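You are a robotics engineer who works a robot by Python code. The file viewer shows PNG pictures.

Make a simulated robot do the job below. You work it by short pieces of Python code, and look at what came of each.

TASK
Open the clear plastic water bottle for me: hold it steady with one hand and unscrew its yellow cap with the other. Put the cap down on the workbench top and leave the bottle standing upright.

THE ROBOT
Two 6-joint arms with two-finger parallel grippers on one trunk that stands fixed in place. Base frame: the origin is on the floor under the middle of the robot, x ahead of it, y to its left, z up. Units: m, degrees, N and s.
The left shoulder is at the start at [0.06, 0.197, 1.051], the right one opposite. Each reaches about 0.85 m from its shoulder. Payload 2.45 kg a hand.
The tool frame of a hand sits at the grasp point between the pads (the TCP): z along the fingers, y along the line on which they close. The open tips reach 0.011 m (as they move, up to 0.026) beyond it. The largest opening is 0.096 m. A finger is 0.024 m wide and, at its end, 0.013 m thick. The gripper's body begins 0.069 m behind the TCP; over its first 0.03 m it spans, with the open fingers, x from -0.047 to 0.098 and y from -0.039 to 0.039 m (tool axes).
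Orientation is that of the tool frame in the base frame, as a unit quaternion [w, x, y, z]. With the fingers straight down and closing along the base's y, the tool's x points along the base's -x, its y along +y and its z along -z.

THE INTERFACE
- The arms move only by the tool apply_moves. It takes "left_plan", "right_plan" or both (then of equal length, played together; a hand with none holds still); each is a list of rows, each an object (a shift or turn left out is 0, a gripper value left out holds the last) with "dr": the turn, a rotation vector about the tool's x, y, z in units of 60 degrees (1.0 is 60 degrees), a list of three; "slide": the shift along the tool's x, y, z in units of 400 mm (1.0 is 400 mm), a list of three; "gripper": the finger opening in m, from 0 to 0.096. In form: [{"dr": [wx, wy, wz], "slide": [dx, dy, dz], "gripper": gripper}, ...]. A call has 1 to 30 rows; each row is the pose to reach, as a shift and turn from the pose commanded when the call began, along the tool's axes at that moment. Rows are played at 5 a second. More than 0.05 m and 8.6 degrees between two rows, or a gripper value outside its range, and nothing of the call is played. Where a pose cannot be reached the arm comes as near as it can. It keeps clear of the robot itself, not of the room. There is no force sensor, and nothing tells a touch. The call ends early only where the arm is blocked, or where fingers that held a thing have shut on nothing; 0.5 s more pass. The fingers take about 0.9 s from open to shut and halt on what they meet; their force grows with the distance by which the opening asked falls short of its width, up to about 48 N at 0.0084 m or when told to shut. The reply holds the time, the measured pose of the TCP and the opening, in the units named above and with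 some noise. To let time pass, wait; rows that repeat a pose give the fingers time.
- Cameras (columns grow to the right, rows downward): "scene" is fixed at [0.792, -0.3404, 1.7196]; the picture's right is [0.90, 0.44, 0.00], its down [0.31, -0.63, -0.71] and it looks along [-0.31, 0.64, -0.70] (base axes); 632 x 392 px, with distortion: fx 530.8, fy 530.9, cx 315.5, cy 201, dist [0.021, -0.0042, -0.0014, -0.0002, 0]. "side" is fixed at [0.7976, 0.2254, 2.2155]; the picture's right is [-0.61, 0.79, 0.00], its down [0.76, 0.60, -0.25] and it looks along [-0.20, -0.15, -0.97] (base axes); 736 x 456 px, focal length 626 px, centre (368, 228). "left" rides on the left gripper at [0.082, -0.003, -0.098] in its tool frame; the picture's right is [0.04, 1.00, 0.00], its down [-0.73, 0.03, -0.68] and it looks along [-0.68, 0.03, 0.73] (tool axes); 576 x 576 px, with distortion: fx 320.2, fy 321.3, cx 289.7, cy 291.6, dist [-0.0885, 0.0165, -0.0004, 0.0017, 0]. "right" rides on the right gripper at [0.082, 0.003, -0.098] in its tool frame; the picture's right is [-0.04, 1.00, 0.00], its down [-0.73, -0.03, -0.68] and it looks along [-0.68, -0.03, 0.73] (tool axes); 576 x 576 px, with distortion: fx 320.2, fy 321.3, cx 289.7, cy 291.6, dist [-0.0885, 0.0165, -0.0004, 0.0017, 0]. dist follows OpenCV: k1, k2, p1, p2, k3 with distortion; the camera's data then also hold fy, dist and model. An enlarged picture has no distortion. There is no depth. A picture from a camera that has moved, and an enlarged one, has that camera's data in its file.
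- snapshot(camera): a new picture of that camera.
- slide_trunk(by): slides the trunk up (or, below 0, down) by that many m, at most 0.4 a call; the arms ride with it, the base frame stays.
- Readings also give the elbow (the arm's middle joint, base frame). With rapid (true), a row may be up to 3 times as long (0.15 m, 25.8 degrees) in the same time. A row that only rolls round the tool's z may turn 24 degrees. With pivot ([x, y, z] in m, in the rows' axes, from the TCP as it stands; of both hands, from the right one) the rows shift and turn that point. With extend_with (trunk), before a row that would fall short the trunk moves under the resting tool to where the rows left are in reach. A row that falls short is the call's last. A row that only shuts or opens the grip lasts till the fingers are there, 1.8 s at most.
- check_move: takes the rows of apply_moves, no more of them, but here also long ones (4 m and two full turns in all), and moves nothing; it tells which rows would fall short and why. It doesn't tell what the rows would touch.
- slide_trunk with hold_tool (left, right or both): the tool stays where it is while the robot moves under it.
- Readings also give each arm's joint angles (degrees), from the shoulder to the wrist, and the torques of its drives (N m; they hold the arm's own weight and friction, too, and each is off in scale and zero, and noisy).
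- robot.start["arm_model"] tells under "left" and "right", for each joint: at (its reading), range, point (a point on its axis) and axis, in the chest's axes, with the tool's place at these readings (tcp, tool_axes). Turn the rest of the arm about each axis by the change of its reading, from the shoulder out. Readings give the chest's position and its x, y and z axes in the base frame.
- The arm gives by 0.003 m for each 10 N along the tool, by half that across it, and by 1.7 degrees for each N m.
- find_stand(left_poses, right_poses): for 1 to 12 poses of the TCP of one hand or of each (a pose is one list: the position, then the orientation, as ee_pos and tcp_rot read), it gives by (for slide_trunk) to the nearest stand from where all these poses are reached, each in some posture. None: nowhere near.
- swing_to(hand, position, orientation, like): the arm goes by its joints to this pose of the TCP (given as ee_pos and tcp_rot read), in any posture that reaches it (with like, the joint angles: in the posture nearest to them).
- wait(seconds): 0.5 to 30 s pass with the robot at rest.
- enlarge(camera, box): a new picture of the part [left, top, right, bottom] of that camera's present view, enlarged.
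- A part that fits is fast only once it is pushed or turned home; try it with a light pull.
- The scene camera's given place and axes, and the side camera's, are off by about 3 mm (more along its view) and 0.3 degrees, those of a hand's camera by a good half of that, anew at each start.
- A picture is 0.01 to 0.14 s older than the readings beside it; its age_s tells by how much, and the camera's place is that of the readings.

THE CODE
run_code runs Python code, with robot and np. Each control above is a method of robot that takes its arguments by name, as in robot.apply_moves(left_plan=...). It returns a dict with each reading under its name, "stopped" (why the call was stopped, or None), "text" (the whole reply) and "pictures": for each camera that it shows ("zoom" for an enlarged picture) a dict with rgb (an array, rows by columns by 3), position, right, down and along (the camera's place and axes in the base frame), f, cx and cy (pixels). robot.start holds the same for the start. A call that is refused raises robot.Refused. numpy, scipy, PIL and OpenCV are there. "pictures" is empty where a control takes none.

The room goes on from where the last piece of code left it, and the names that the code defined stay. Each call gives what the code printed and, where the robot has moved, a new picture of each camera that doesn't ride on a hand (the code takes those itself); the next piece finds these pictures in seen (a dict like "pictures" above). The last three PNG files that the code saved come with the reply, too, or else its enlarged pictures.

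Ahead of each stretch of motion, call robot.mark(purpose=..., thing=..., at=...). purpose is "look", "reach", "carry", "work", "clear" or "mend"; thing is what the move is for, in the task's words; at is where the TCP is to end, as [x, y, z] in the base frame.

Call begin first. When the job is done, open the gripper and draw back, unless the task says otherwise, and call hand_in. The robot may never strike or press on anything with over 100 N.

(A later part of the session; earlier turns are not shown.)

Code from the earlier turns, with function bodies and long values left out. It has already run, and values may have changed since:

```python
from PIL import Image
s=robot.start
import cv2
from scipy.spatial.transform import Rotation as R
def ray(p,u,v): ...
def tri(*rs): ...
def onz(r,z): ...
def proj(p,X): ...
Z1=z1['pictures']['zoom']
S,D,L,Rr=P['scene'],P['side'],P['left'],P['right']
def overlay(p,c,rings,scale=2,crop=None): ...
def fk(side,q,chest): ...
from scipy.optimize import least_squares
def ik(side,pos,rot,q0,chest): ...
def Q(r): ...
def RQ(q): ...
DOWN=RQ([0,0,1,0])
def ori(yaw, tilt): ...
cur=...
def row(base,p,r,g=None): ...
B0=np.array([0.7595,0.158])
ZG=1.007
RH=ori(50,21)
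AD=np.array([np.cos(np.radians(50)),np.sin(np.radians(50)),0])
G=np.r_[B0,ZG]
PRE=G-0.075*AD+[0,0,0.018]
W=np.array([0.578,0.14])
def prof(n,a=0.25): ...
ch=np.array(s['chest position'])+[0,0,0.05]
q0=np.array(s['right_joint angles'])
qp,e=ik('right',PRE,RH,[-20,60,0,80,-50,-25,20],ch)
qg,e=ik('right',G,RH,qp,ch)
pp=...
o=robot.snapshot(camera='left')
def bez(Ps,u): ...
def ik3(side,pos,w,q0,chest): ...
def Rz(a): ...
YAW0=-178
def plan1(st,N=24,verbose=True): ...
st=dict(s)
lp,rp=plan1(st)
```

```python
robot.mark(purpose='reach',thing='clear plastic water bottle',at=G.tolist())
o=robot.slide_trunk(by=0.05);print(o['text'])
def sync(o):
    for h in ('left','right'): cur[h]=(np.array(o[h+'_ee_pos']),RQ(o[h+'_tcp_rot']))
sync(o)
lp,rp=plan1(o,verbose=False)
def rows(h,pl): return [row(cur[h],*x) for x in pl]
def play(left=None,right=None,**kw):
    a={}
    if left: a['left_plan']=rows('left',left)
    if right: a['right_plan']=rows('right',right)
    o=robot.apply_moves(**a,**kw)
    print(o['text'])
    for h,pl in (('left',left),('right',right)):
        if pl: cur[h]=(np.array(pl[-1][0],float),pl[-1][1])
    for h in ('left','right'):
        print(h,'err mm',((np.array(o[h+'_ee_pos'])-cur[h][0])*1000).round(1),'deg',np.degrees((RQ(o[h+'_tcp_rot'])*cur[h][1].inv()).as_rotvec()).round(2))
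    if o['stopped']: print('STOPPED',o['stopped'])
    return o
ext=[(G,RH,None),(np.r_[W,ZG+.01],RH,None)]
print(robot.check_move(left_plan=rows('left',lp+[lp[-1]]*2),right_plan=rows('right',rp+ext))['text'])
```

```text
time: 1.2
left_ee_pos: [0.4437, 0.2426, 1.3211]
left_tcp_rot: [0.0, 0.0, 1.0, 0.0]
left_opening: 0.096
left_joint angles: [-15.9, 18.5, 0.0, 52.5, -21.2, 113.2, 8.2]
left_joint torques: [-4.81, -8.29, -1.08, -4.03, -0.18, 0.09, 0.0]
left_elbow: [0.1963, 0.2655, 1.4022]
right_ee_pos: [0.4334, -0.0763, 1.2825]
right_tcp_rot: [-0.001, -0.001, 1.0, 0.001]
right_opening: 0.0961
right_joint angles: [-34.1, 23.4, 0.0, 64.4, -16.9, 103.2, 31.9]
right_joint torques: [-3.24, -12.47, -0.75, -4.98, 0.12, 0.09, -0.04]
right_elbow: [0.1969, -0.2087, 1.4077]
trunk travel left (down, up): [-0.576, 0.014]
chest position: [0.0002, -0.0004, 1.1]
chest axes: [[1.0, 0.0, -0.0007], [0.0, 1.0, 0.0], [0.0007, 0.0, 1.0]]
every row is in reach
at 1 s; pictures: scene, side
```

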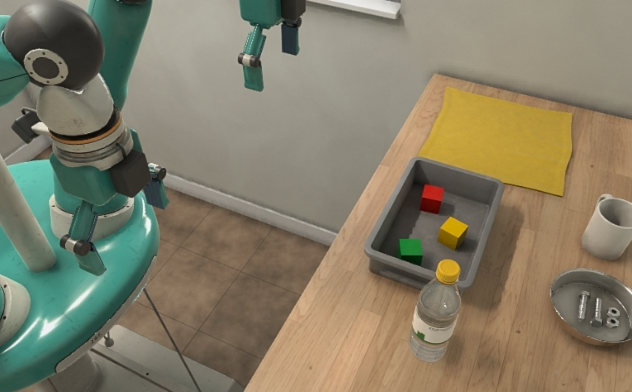

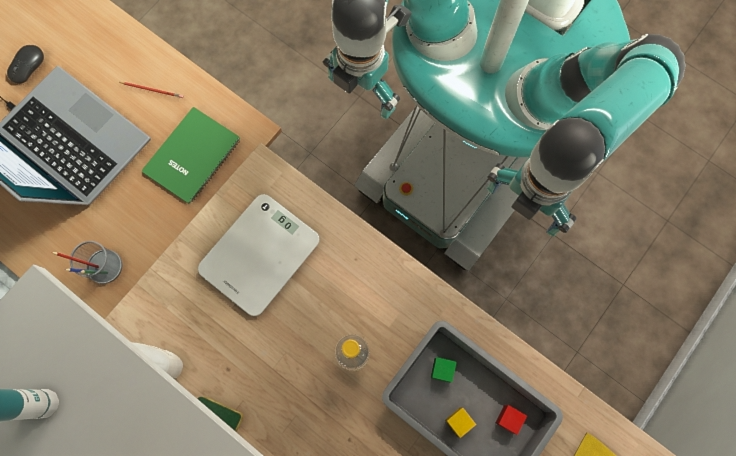

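```python
cur['left']=(np.array([0.4429,0.2437,1.3222]),DOWN);cur['right']=(np.array([0.432,-0.0757,1.2835]),DOWN)
st=dict(o);st['left_ee_pos']=cur['left'][0];st['right_ee_pos']=cur['right'][0]
lp,rp=plan1(st,verbose=False)
robot.mark(purpose='reach',thing='clear plastic water bottle',at=G.tolist())
o=play(lp,rp)
a=robot.snapshot(camera='right')['pictures']['right'];b=robot.snapshot(camera='left')['pictures']['left']
rings=[(1.128,0.015),(1.115,0.0155),(1.05,0.032),(1.022,0.032),(0.977,0.032),(0.92,0.032)]
Image.fromarray(overlay(a,B0,rings)).save('a.png');Image.fromarray(b['rgb']).save('b.png')
```

```text
time: 7.3
left_ee_pos: [0.5777, 0.1413, 1.1952]
left_tcp_rot: [-0.001, 1.0, 0.017, 0.001]
left_opening: 0.052
left_joint angles: [-17.5, 45.1, 0.0, 38.3, -19.8, 102.1, -163.7]
left_joint torques: [-6.65, -14.76, -1.04, -4.47, -0.1, -0.04, 0.04]
left_elbow: [0.3085, 0.1942, 1.3259]
right_ee_pos: [0.7099, 0.1012, 1.0256]
right_tcp_rot: [0.514, -0.349, 0.746, 0.238]
right_opening: 0.0961
right_joint angles: [-14.4, 60.2, 0.0, 75.3, -74.6, -23.4, 40.2]
right_joint torques: [-5.92, -25.12, -0.72, -5.08, 0.36, -0.95, -0.05]
right_elbow: [0.357, -0.171, 1.2543]
left joints allow a turn about the tool's z of: [0.0, -330.0]
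right joints allow a turn about the tool's z of: [130.0, -210.0]
trunk travel left (down, up): [-0.576, 0.014]
chest position: [0.0001, -0.0004, 1.1001]
chest axes: [[1.0, 0.0, -0.0006], [0.0, 1.0, 0.0], [0.0006, 0.0, 1.0]]
left err mm [-0.3  1.3  0.2] deg [ 0.12 -0.11 -0.05]
right err mm [-1.4  0.7  0.6] deg [-0.11 -0.18 -0.  ]
at 7 s; pictures: scene, side, a.png, b.png
```

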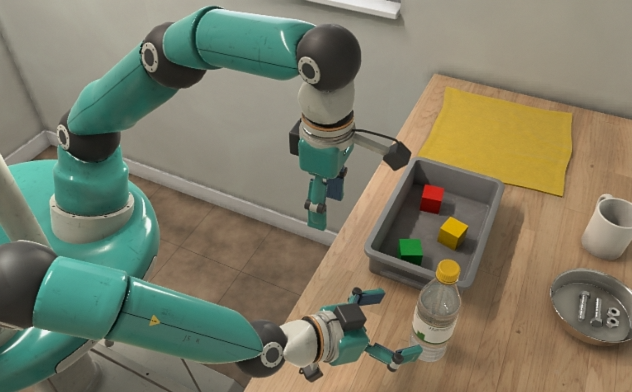

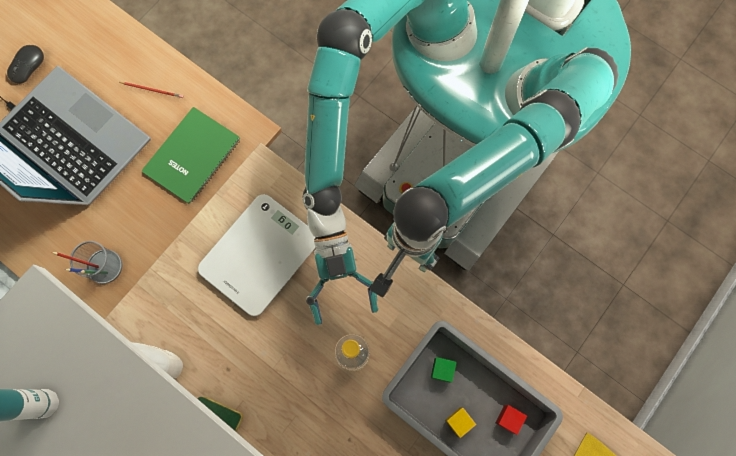

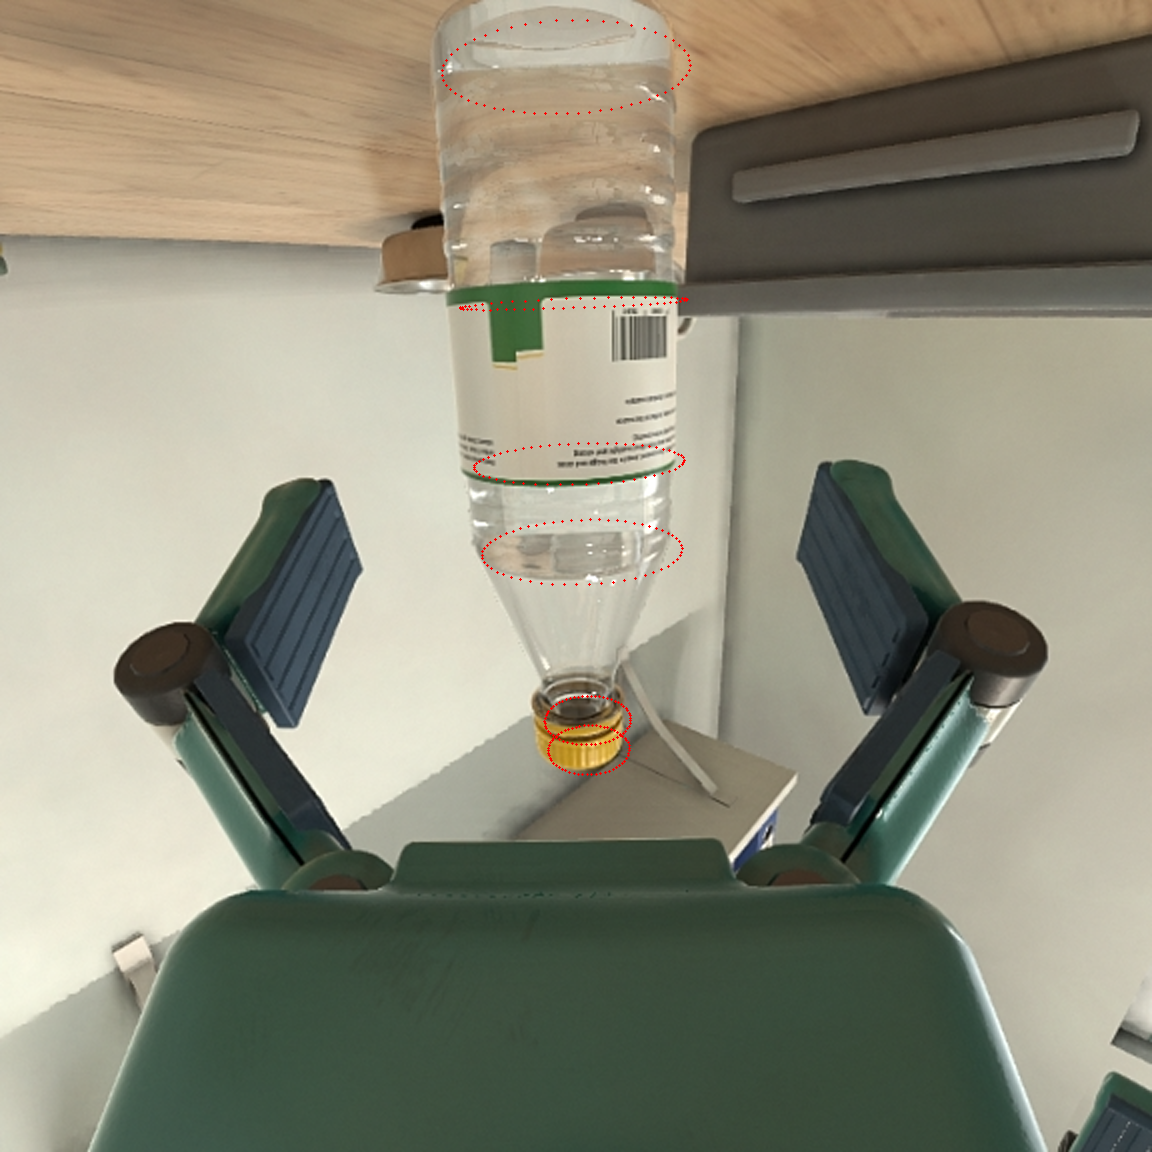

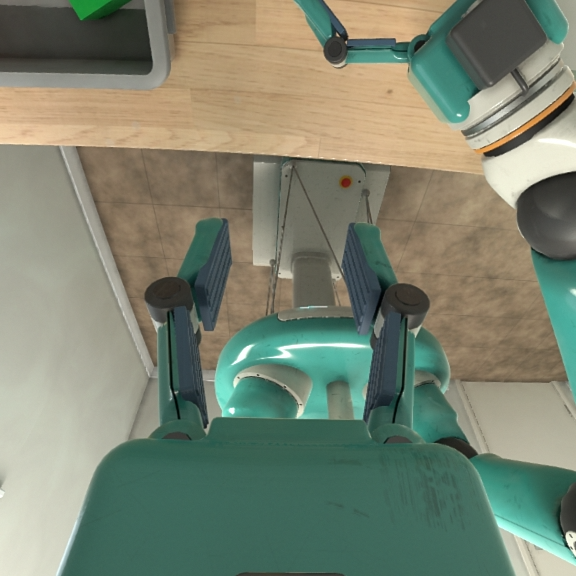

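```python
Z4=robot.enlarge(camera='right',box=[242,312,338,408])['pictures']['zoom']
print(Z4['position'],a['position'],cur['right'][0]+cur['right'][1].apply([.082,.003,-.098]))
print(b['position'],cur['left'][0]+cur['left'][1].apply([.082,-.003,-.098]))
B1=B0+0.003*np.array([AD[1],-AD[0]])
Image.fromarray(overlay(Z4,B1,[(1.127,0.0155),(1.114,0.0155),(1.107,0.0165)])).save('a.png')
Image.fromarray(overlay(a,B1,[(1.05,0.032),(1.022,0.032),(0.974,0.032),(0.918,0.031)])).save('b.png')
Z5=robot.enlarge(camera='scene',box=[270,160,385,235])['pictures']['zoom']
im=cv2.resize(Z5['rgb'],None,fx=2,fy=2,interpolation=cv2.INTER_CUBIC)
for sy in (1,-1):
  for x in (-.012,.012):
    for y in (.026,.039):
        q=proj(Z5,cur['left'][0]+cur['left'][1].apply([x,sy*y,0.024]))[0]*2
        cv2.circle(im,(int(q[0]),int(q[1])),3,(255,0,0),-1)
Image.fromarray(im).save('c.png')
```

```text
[0.6301 0.0106 0.9844] [0.6301 0.0106 0.9844] [0.6313 0.0099 0.9836]
[0.6593 0.1464 1.2955] [0.6598 0.1459 1.293 ]
at 7 s; pictures: a.png, b.png, c.png
```

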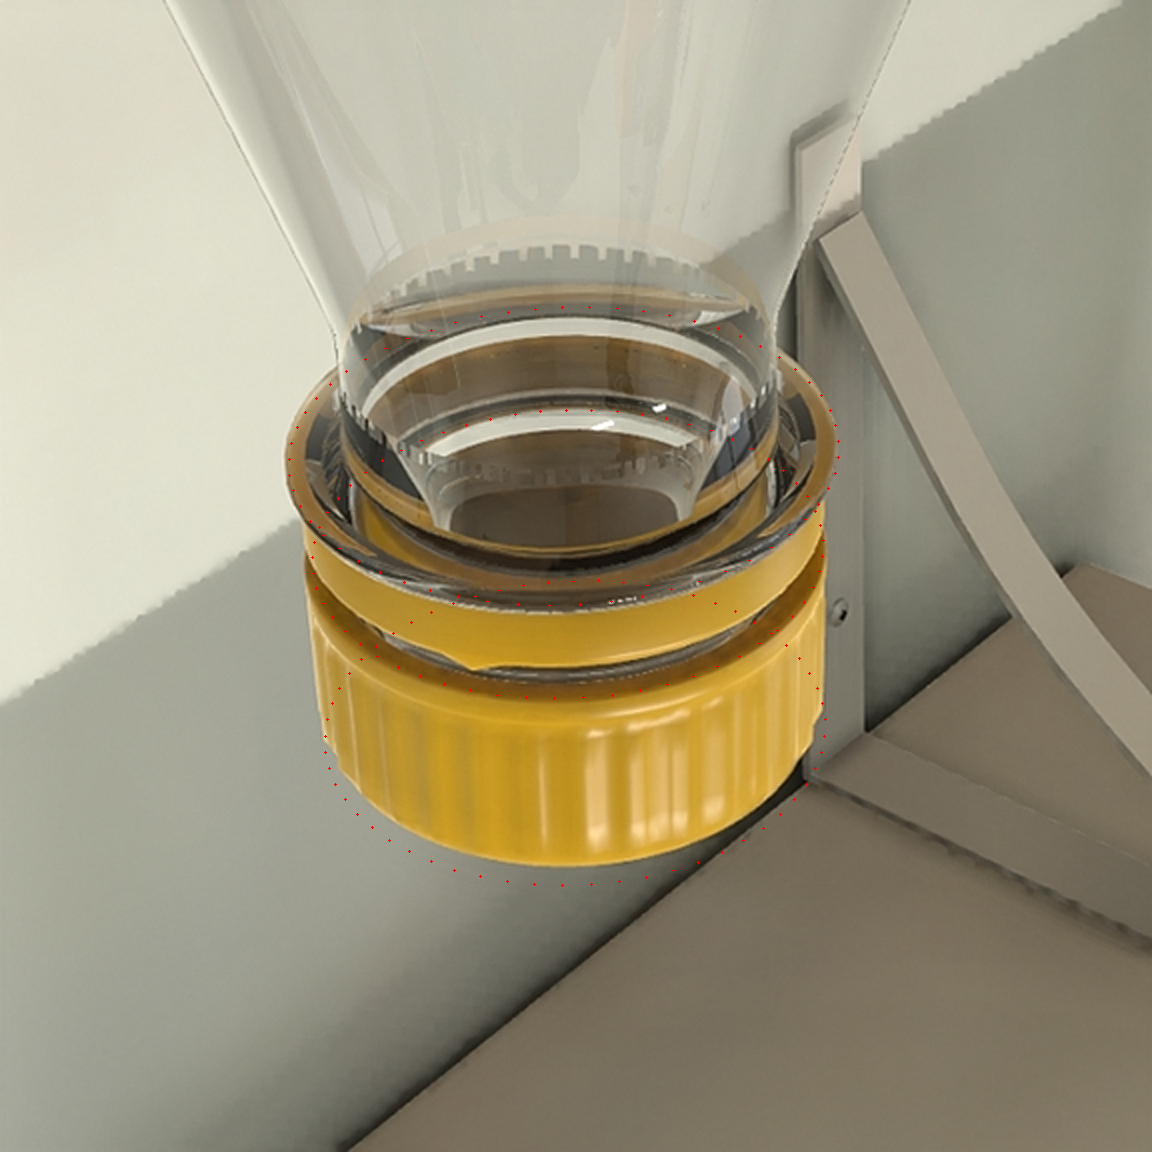

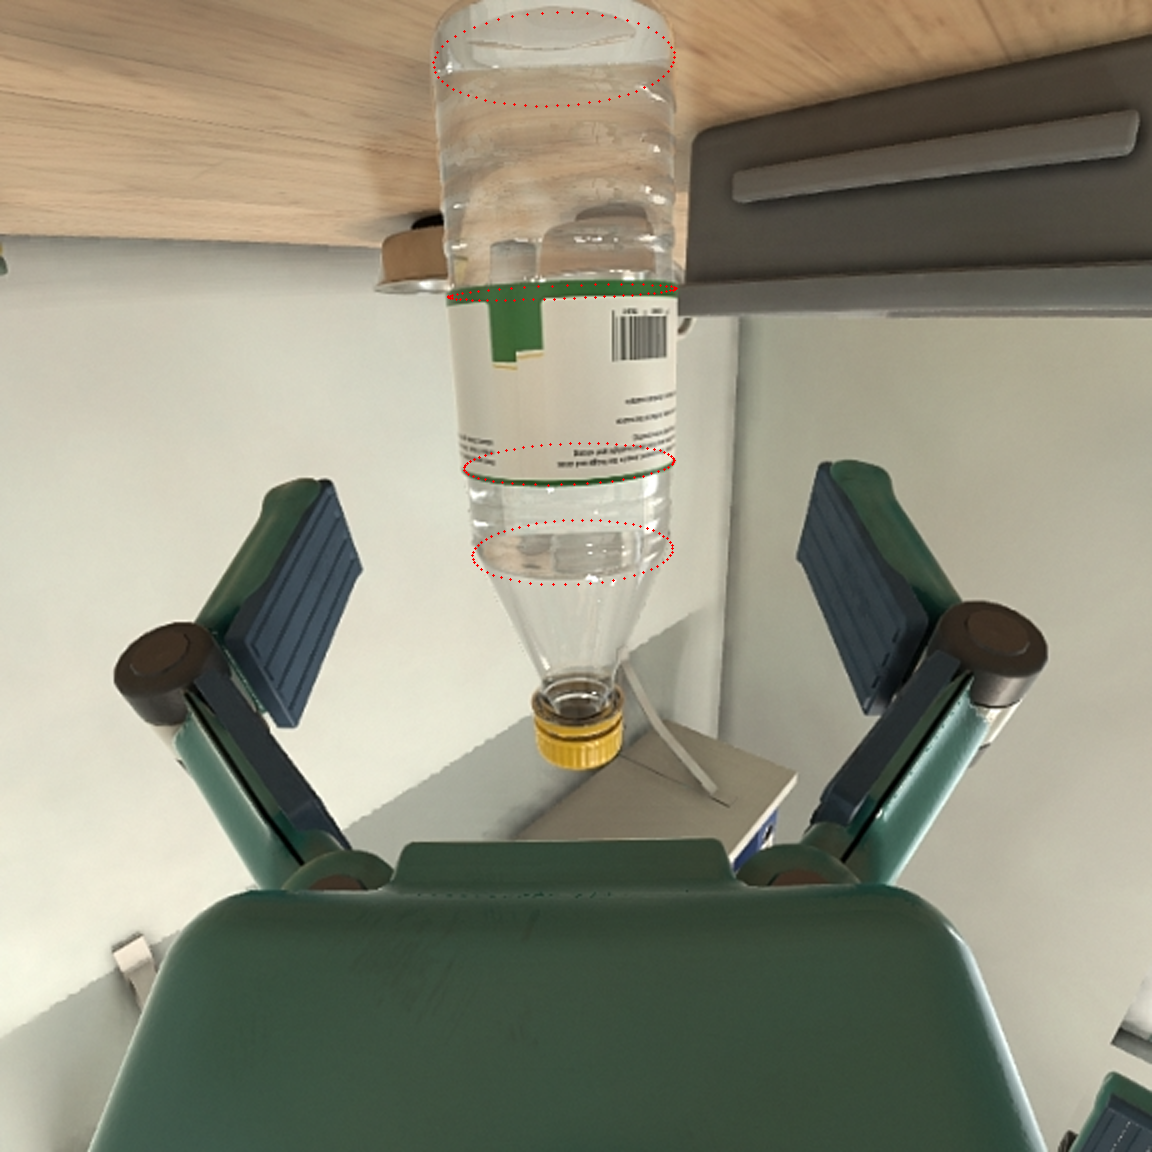

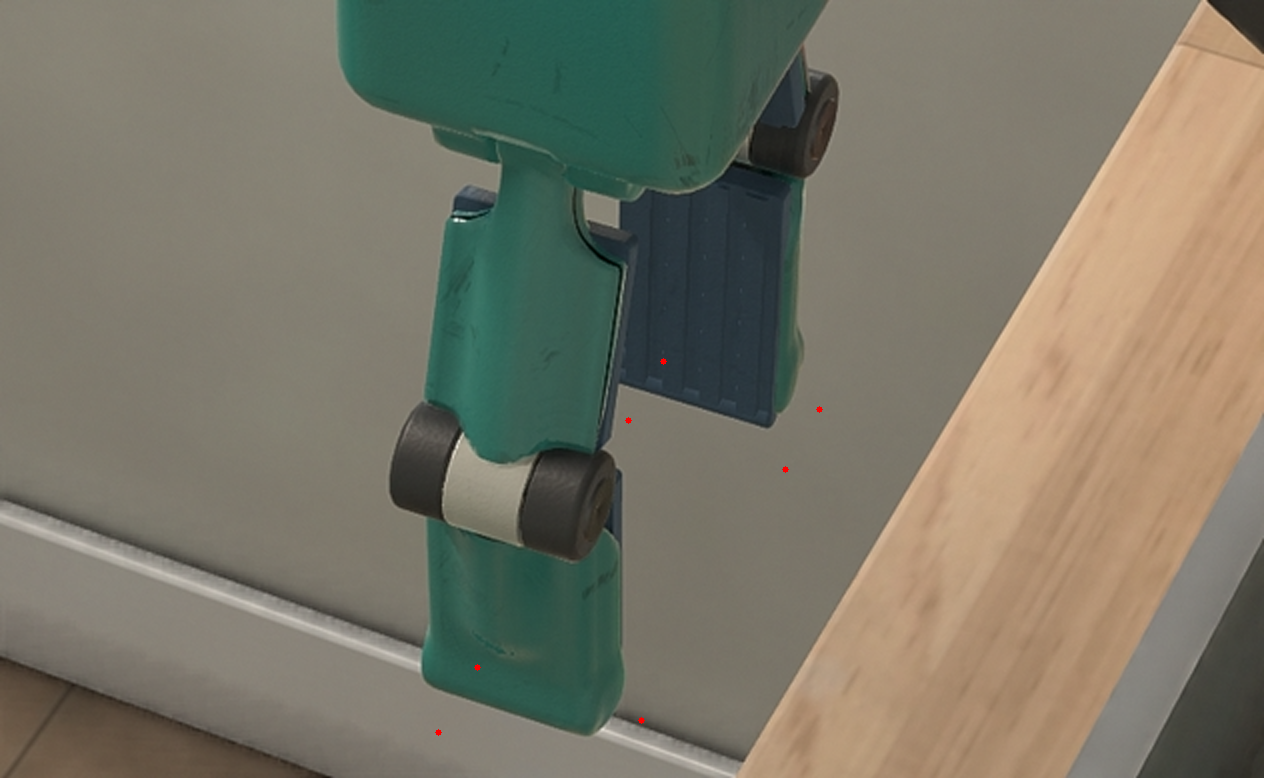

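```python
def toolcam(p,h):
    sg=1 if h=='left' else -1
    q=dict(p);q['position']=np.array([.082,-.003*sg,-.098])
    q['right']=np.array([.04*sg,.9992,0]);q['down']=np.array([-.7333,.0293*sg,-.6793]);q['along']=np.array([-.6787,.0272*sg,.7339])
    return q
def ony(r,y):
    o,d=r;return o+d*(y-o[1])/d[1]
def onx(r,x):
    o,d=r;return o+d*(x-o[0])/d[0]
Z6=robot.enlarge(camera='left',box=[190,170,390,370])['pictures']['zoom']
Image.fromarray(Z6['rgb']).resize((1152,1152),Image.BICUBIC).save('a.png')
Z7=robot.enlarge(camera='right',box=[100,220,260,380])['pictures']['zoom']
Image.fromarray(Z7['rgb']).resize((1152,1152),Image.BICUBIC).save('b.png')
```

```text
at 7 s; pictures: a.png, b.png
```

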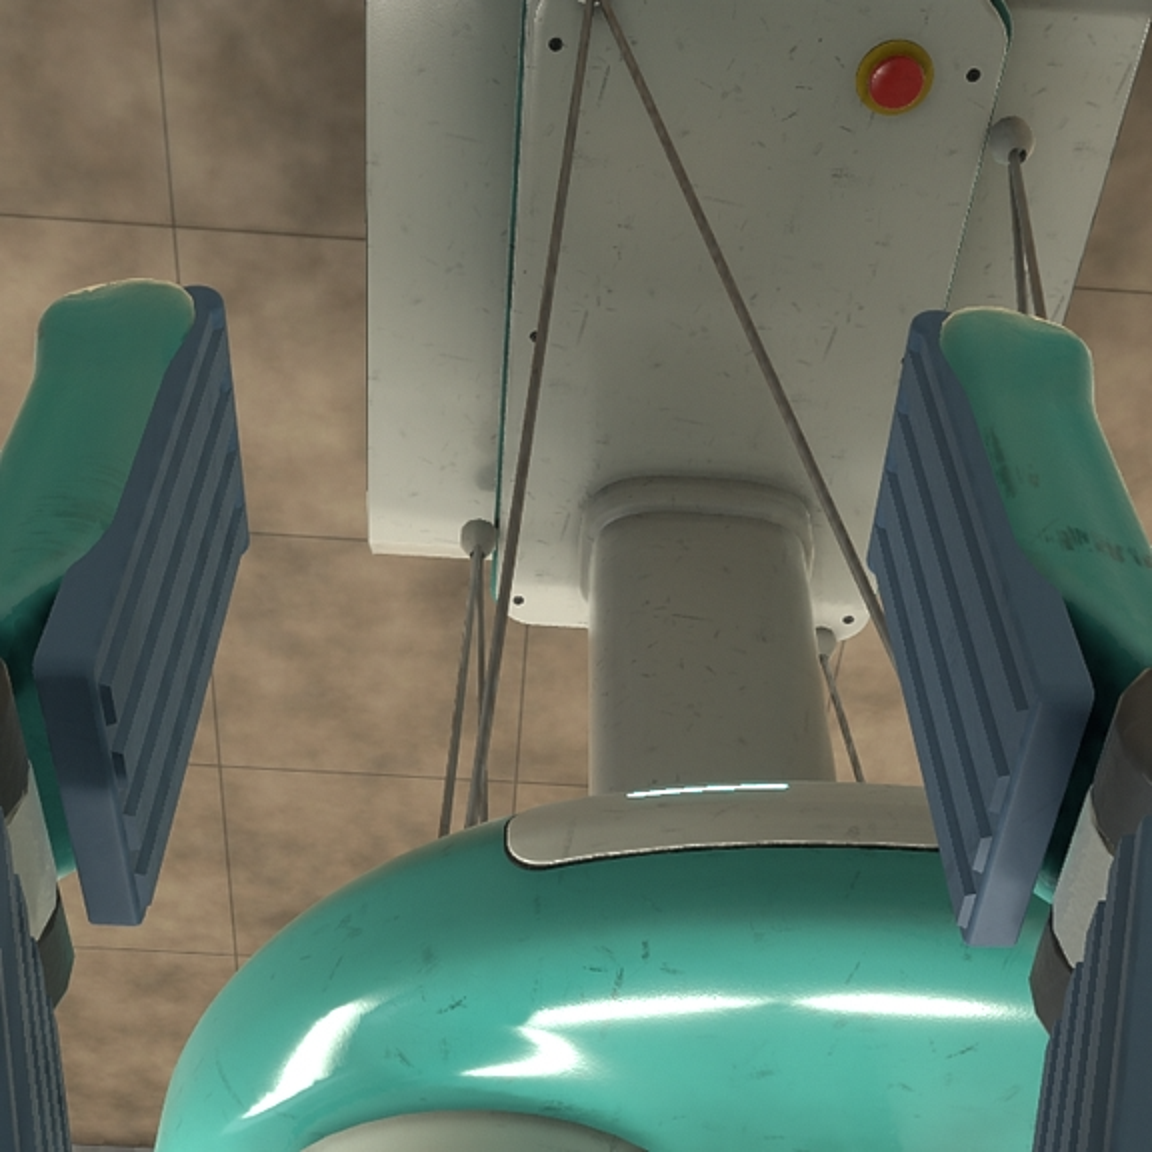

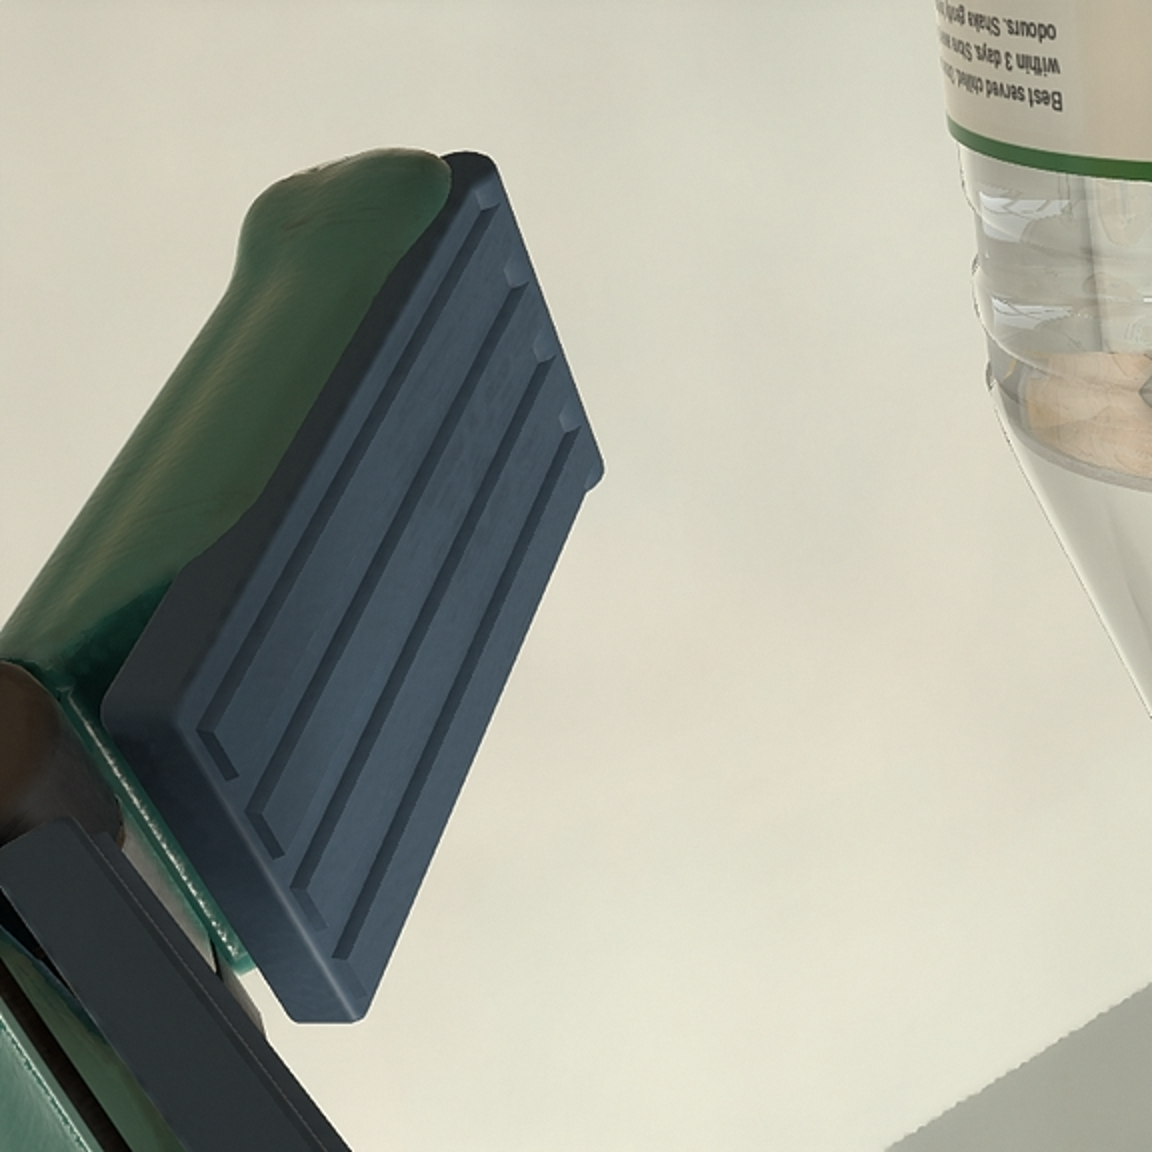

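```python
T6=toolcam(Z6,'left');T7=toolcam(Z7,'right')
for (u,v,x,y) in [(221,286,.012,-.026),(249,546,-.012,-.026),(913,311,.012,.026),(866,564,-.012,.026),(138,925,-.012,-.026),(968,946,-.012,.026)]:
    r=ray(T6,u/2,v/2);print(onx(r,x),ony(r,y))
for (u,v,x,y) in [(492,152,.012,-.048),(606,472,-.012,-.048),(362,1022,-.012,-.048)]:
    r=ray(T7,u/2,v/2);print(onx(r,x),ony(r,y))
```

```text
[ 0.012  -0.0267  0.0223] [ 0.0142 -0.026   0.0186]
[-0.012  -0.0265  0.0216] [-0.0099 -0.026   0.0189]
[0.012  0.0254 0.0222] [0.0104 0.026  0.025 ]
[-0.012   0.0253  0.0218] [-0.0142  0.026   0.0246]
[-0.012  -0.0285 -0.0196] [-0.0029 -0.026  -0.0272]
[-0.012   0.0273 -0.0196] [-0.0078  0.026  -0.0231]
[ 0.012  -0.0507  0.0113] [ 0.0155 -0.048   0.0059]
[-0.012  -0.0501  0.0099] [-0.0082 -0.048   0.0056]
[-0.012  -0.0521 -0.0327] [-0.005  -0.048  -0.0375]
at 7 s; pictures: none, as the robot has not moved
```

```python
G=np.r_[B1,ZG]
robot.mark(purpose='reach',thing='clear plastic water bottle',at=G.tolist())
p0=cur['right'][0]
pl=[(p0+(G-p0)*u,RH,None) for u in prof(6,.35)]+[(G,RH,0.057)]
o=play(right=pl)
Z8=robot.enlarge(camera='scene',box=[380,250,490,370])['pictures']['zoom']
a=robot.snapshot(camera='right')['pictures']['right'];RG0=a
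Image.fromarray(np.vstack([Z1['rgb'],Z8['rgb']])).save('a.png');Image.fromarray(a['rgb']).save('b.png')
```

```text
time: 9.7
left_ee_pos: [0.5776, 0.141, 1.1952]
left_tcp_rot: [-0.002, 1.0, 0.017, 0.001]
left_opening: 0.052
left_joint angles: [-17.5, 45.1, 0.0, 38.3, -19.8, 102.1, -163.7]
left_joint torques: [-6.44, -14.98, -1.16, -4.1, -0.12, -0.07, 0.07]
left_elbow: [0.3085, 0.1942, 1.3259]
right_ee_pos: [0.7603, 0.1539, 1.0076]
right_tcp_rot: [0.513, -0.35, 0.746, 0.24]
right_opening: 0.0603
right_joint angles: [-17.4, 76.4, 0.0, 46.0, -105.9, -21.1, 75.8]
right_joint torques: [-7.18, -26.34, -0.67, -5.27, 0.41, -0.3, -0.02]
right_elbow: [0.376, -0.1161, 1.1787]
right joints allow a turn about the tool's z of: [90.0, -250.0]
trunk travel left (down, up): [-0.576, 0.014]
chest position: [0.0, -0.0006, 1.1001]
chest axes: [[1.0, 0.0, -0.0005], [0.0, 1.0, 0.0002], [0.0005, -0.0002, 1.0]]
left err mm [-0.4  1.   0.2] deg [ 0.23 -0.11 -0.05]
right err mm [-1.5 -2.2  0.6] deg [-0.04 -0.05  0.23]
at 10 s; pictures: scene, side, a.png, b.png
```

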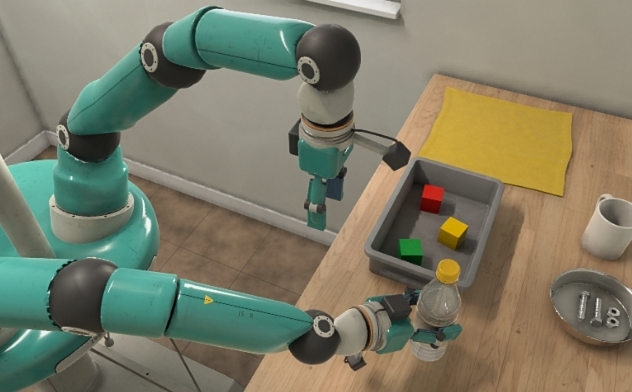

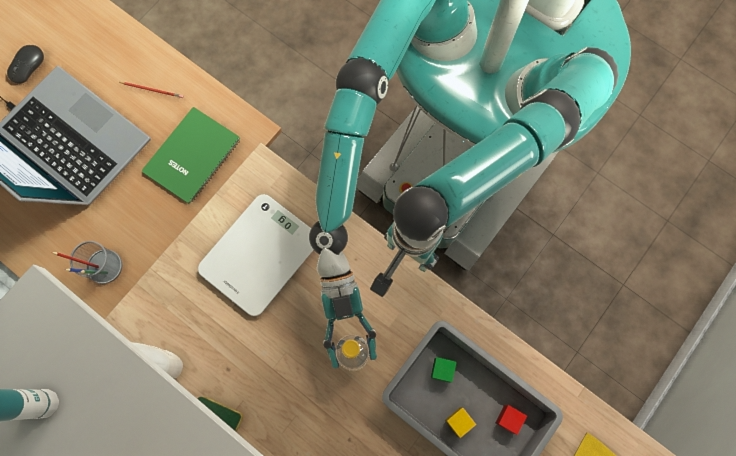

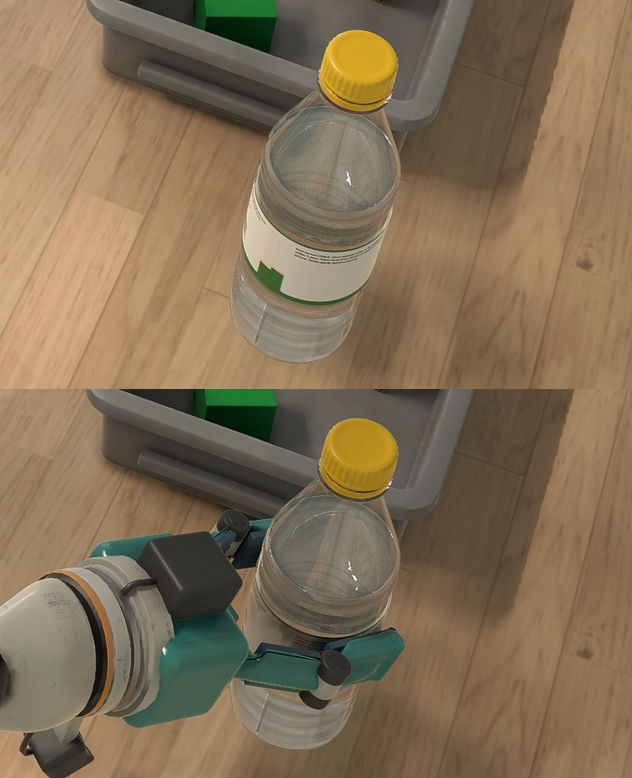

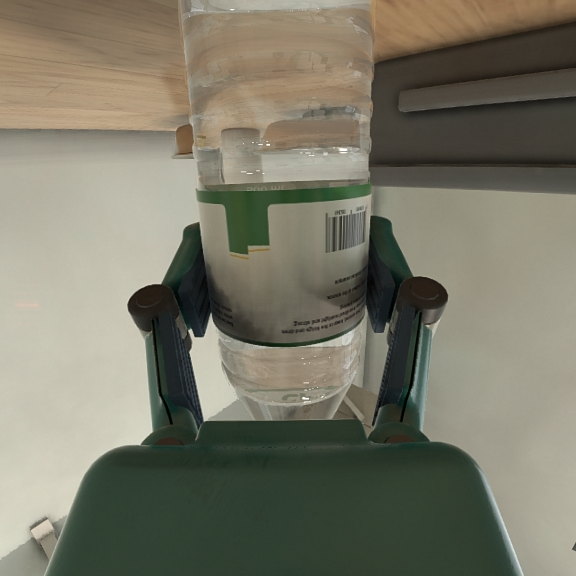

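```python
LIFT=0.012
WG=np.r_[W,ZG+LIFT]
robot.mark(purpose='carry',thing='clear plastic water bottle',at=WG.tolist())
us=np.r_[0,0,prof(11,.35)];zs=np.r_[.25,.65,.9,np.ones(10)]
pl=[(np.r_[B1+(W-B1)*u,ZG+LIFT*z],RH,0.0538) for u,z in zip(us,zs)]
o=play(right=pl)
a=robot.snapshot(camera='right')['pictures']['right'];b=robot.snapshot(camera='left')['pictures']['left']
Image.fromarray(np.hstack([a['rgb'],overlay(b,W,[(1.139,.015),(1.126,.0158)],1)])).save('b.png')
u,v=proj(S,np.r_[W,1.13])[0]
BOX=[int(u-55),int(v-42),int(u+55),int(v+26)]
Z8=robot.enlarge(camera='scene',box=BOX)['pictures']['zoom']
Image.fromarray(overlay(Z8,W,[(1.139,.015),(1.126,.0158)])).save('a.png')
u,v=proj(b,np.r_[W,1.133])[0]
Z9=robot.enlarge(camera='left',box=[int(u-50),int(v-50),int(u+50),int(v+50)])['pictures']['zoom']
Image.fromarray(overlay(Z9,W,[(1.139,.015),(1.126,.0158)])).save('c.png')
print(Z9['position'])
```

```text
time: 12.7
left_ee_pos: [0.578, 0.1414, 1.1949]
left_tcp_rot: [-0.001, 1.0, 0.017, 0.001]
left_opening: 0.052
left_joint angles: [-17.5, 45.1, 0.0, 38.3, -19.8, 102.1, -163.7]
left_joint torques: [-6.34, -15.14, -1.15, -3.99, -0.07, -0.1, 0.06]
left_elbow: [0.3085, 0.1942, 1.3259]
right_ee_pos: [0.5779, 0.1397, 1.0205]
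right_tcp_rot: [0.514, -0.35, 0.746, 0.24]
right_opening: 0.0592
right_joint angles: [-23.5, 49.6, 0.0, 108.1, -28.5, -34.0, -3.0]
right_joint torques: [-5.2, -23.07, -0.71, -5.56, 0.02, -2.04, 0.05]
right_elbow: [0.3199, -0.156, 1.3162]
right joints allow a turn about the tool's z of: [170.0, -170.0]
trunk travel left (down, up): [-0.576, 0.014]
chest position: [0.0005, -0.0003, 1.1]
chest axes: [[1.0, 0.0, -0.001], [0.0, 1.0, -0.0001], [0.001, 0.0001, 1.0]]
left err mm [ 0.   1.4 -0.1] deg [ 0.12 -0.11 -0.05]
right err mm [-0.1 -0.3  1.5] deg [ 0.   -0.13  0.2 ]
[0.6598 0.1465 1.2951]
at 13 s; pictures: scene, side, b.png, a.png, c.png
```

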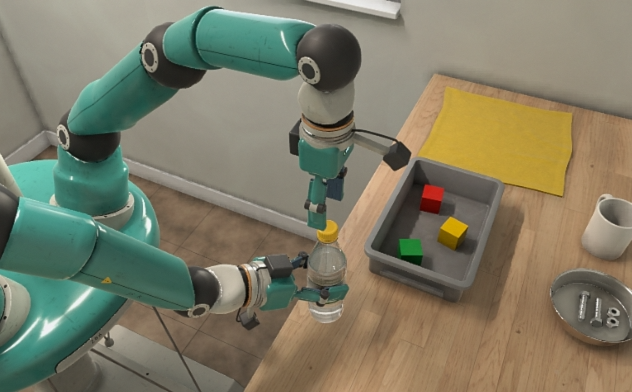

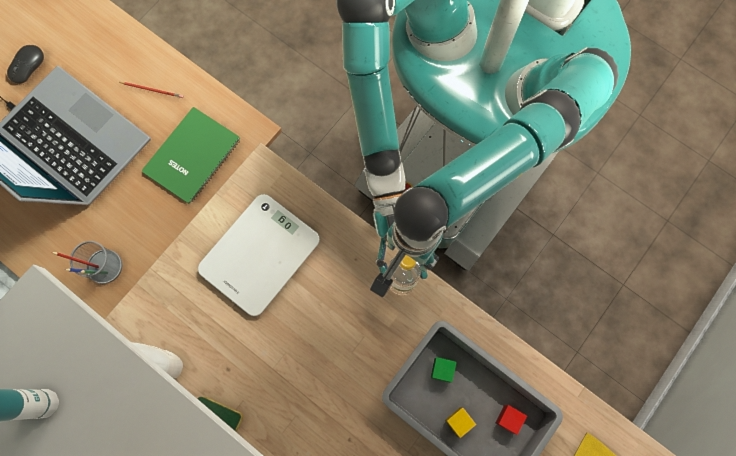

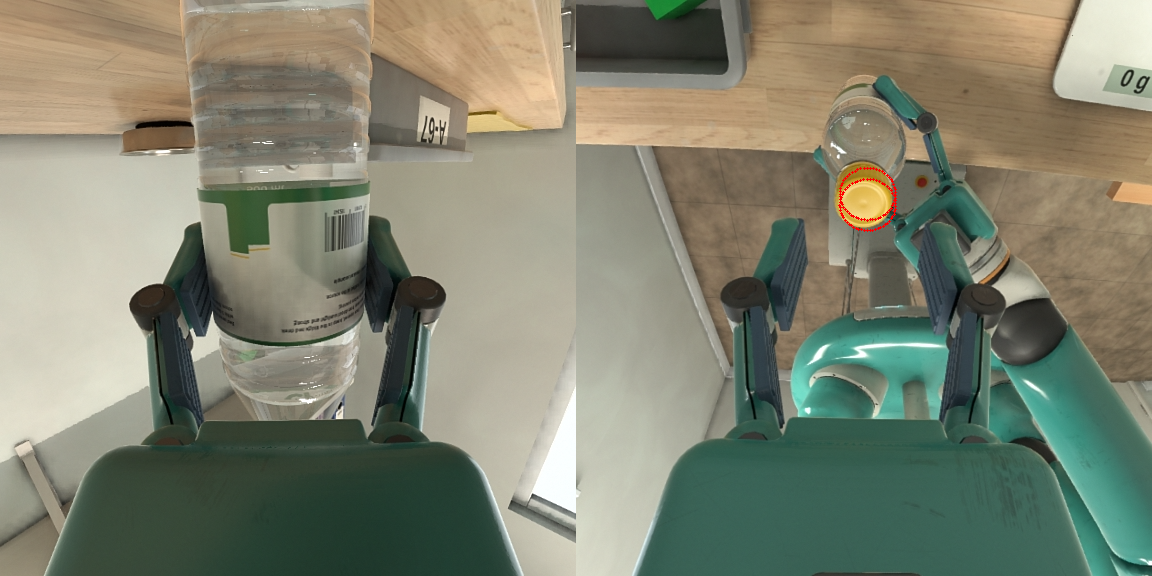

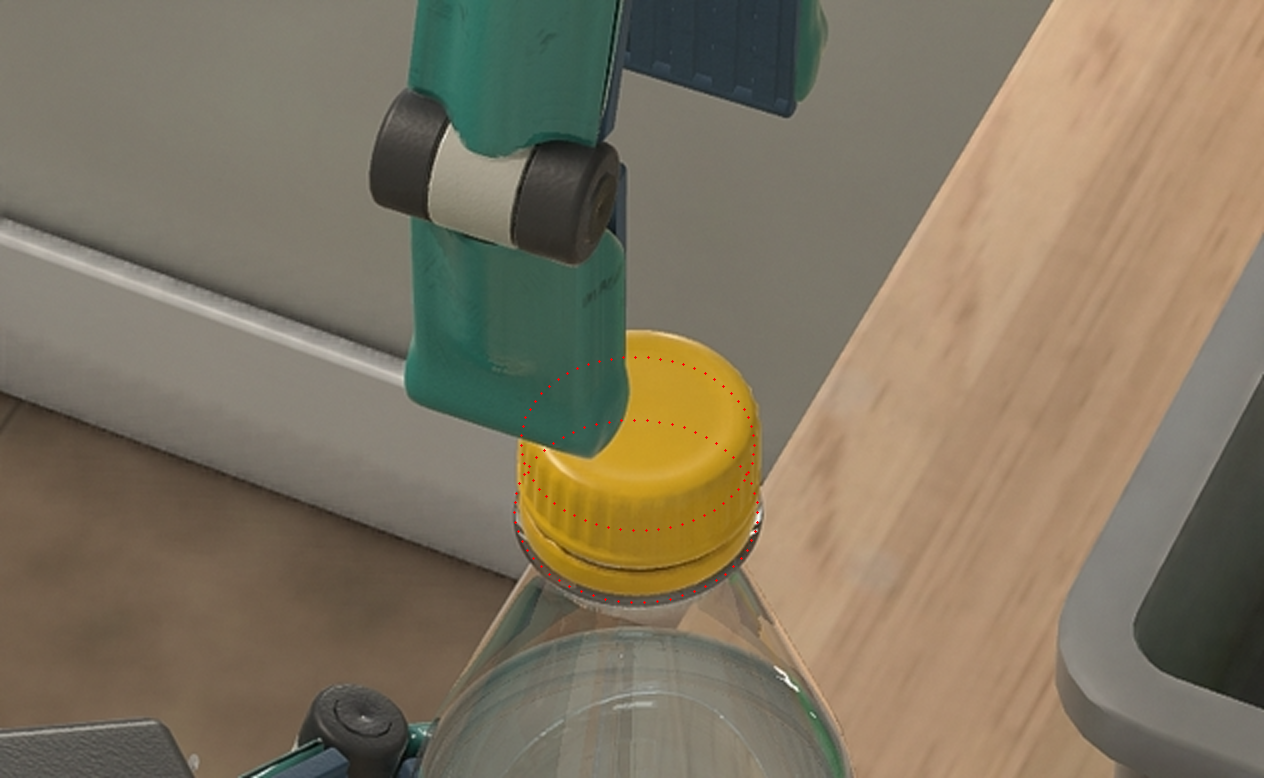

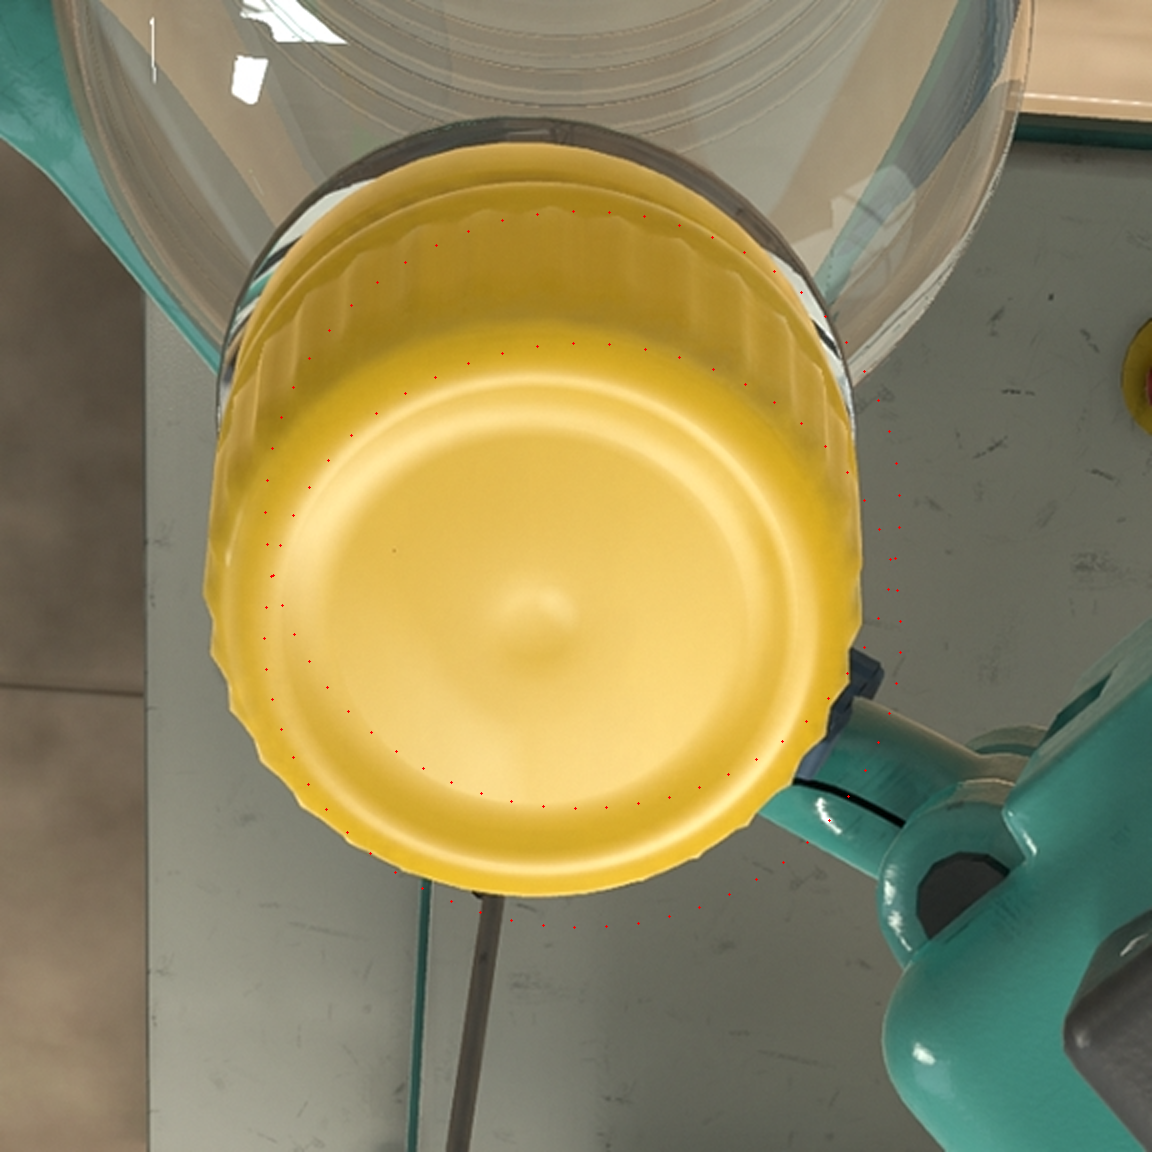

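```python
pl0,rl0=cur['left']
T9=toolcam(Z9,'left');oo,dd=ray(T9,536/2,622/2);oo=oo+[0,0.0006,0]
r1=(pl0+rl0.apply(oo),rl0.apply(dd))
pc=proj(Z8,pl0+rl0.apply([.012,-.026,.022]))[0]*2;off=np.array([793,118])-pc;print(off)
r2=ray(Z8,*((np.array([641,413])-off)/2))
print(tri(r1,r2),onz(r1,1.139))
# size check: cap width in the hand camera
dep=Z9['f']*2*0.0316/657
print('by size',r1[0]+r1[1]*dep/np.dot(dd,T9['along']))
```

```text
[-15.3683 -32.8367]
(array([0.5805, 0.1405, 1.139 ]), [0.0001, 0.0001]) [0.5804 0.1405 1.139 ]
by size [0.5774 0.1404 1.1332]
at 13 s; pictures: none, as the robot has not moved
```

```python
C=np.array([0.5803,0.1405,1.152])
robot.mark(purpose='reach',thing='yellow cap',at=C.tolist())
us=prof(5,.4)
pl=[(np.r_[pl0[:2]+(C-pl0)[:2]*min(1,1.6*u),pl0[2]+(C[2]-pl0[2])*u],rl0,None) for u in us]+[(C,rl0,0.019)]
o=play(left=pl)
def look(tag=''):
    A=robot.enlarge(camera='scene',box=BOX)['pictures']['zoom']
    Bq=robot.enlarge(camera='left',box=[220,165,360,305])['pictures']['zoom']
    Cq=robot.snapshot(camera='right')['pictures']['right']
    Image.fromarray(A['rgb']).resize((1264,778),Image.BICUBIC).save('a.png')
    Image.fromarray(np.hstack([Bq['rgb'],Cq['rgb']])).save('b.png')
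    return A,Bq,Cq
K0=look()
```

```text
time: 14.8
left_ee_pos: [0.5812, 0.1417, 1.152]
left_tcp_rot: [-0.002, 1.0, 0.018, 0.0]
left_opening: 0.0312
left_joint angles: [-15.8, 42.6, 0.0, 51.3, -19.5, 91.7, -161.8]
left_joint torques: [-6.41, -14.83, -1.19, -4.82, -0.11, -0.01, 0.04]
left_elbow: [0.3041, 0.2107, 1.3343]
right_ee_pos: [0.5782, 0.1397, 1.0201]
right_tcp_rot: [0.514, -0.35, 0.746, 0.24]
right_opening: 0.0592
right_joint angles: [-23.4, 49.6, 0.0, 108.1, -28.6, -34.0, -2.9]
right_joint torques: [-5.54, -23.89, -0.83, -5.38, 0.08, -2.05, -0.03]
right_elbow: [0.3199, -0.156, 1.3162]
left joints allow a turn about the tool's z of: [10.0, -330.0]
trunk travel left (down, up): [-0.576, 0.014]
chest position: [0.0006, -0.0003, 1.1]
chest axes: [[1.0, 0.0, -0.0011], [0.0, 1.0, -0.0001], [0.0011, 0.0001, 1.0]]
left err mm [0.9 1.2 0. ] deg [0.23 0.   0.06]
right err mm [ 0.2 -0.3  1.1] deg [ 0.   -0.13  0.2 ]
at 15 s; pictures: scene, side, a.png, b.png
```

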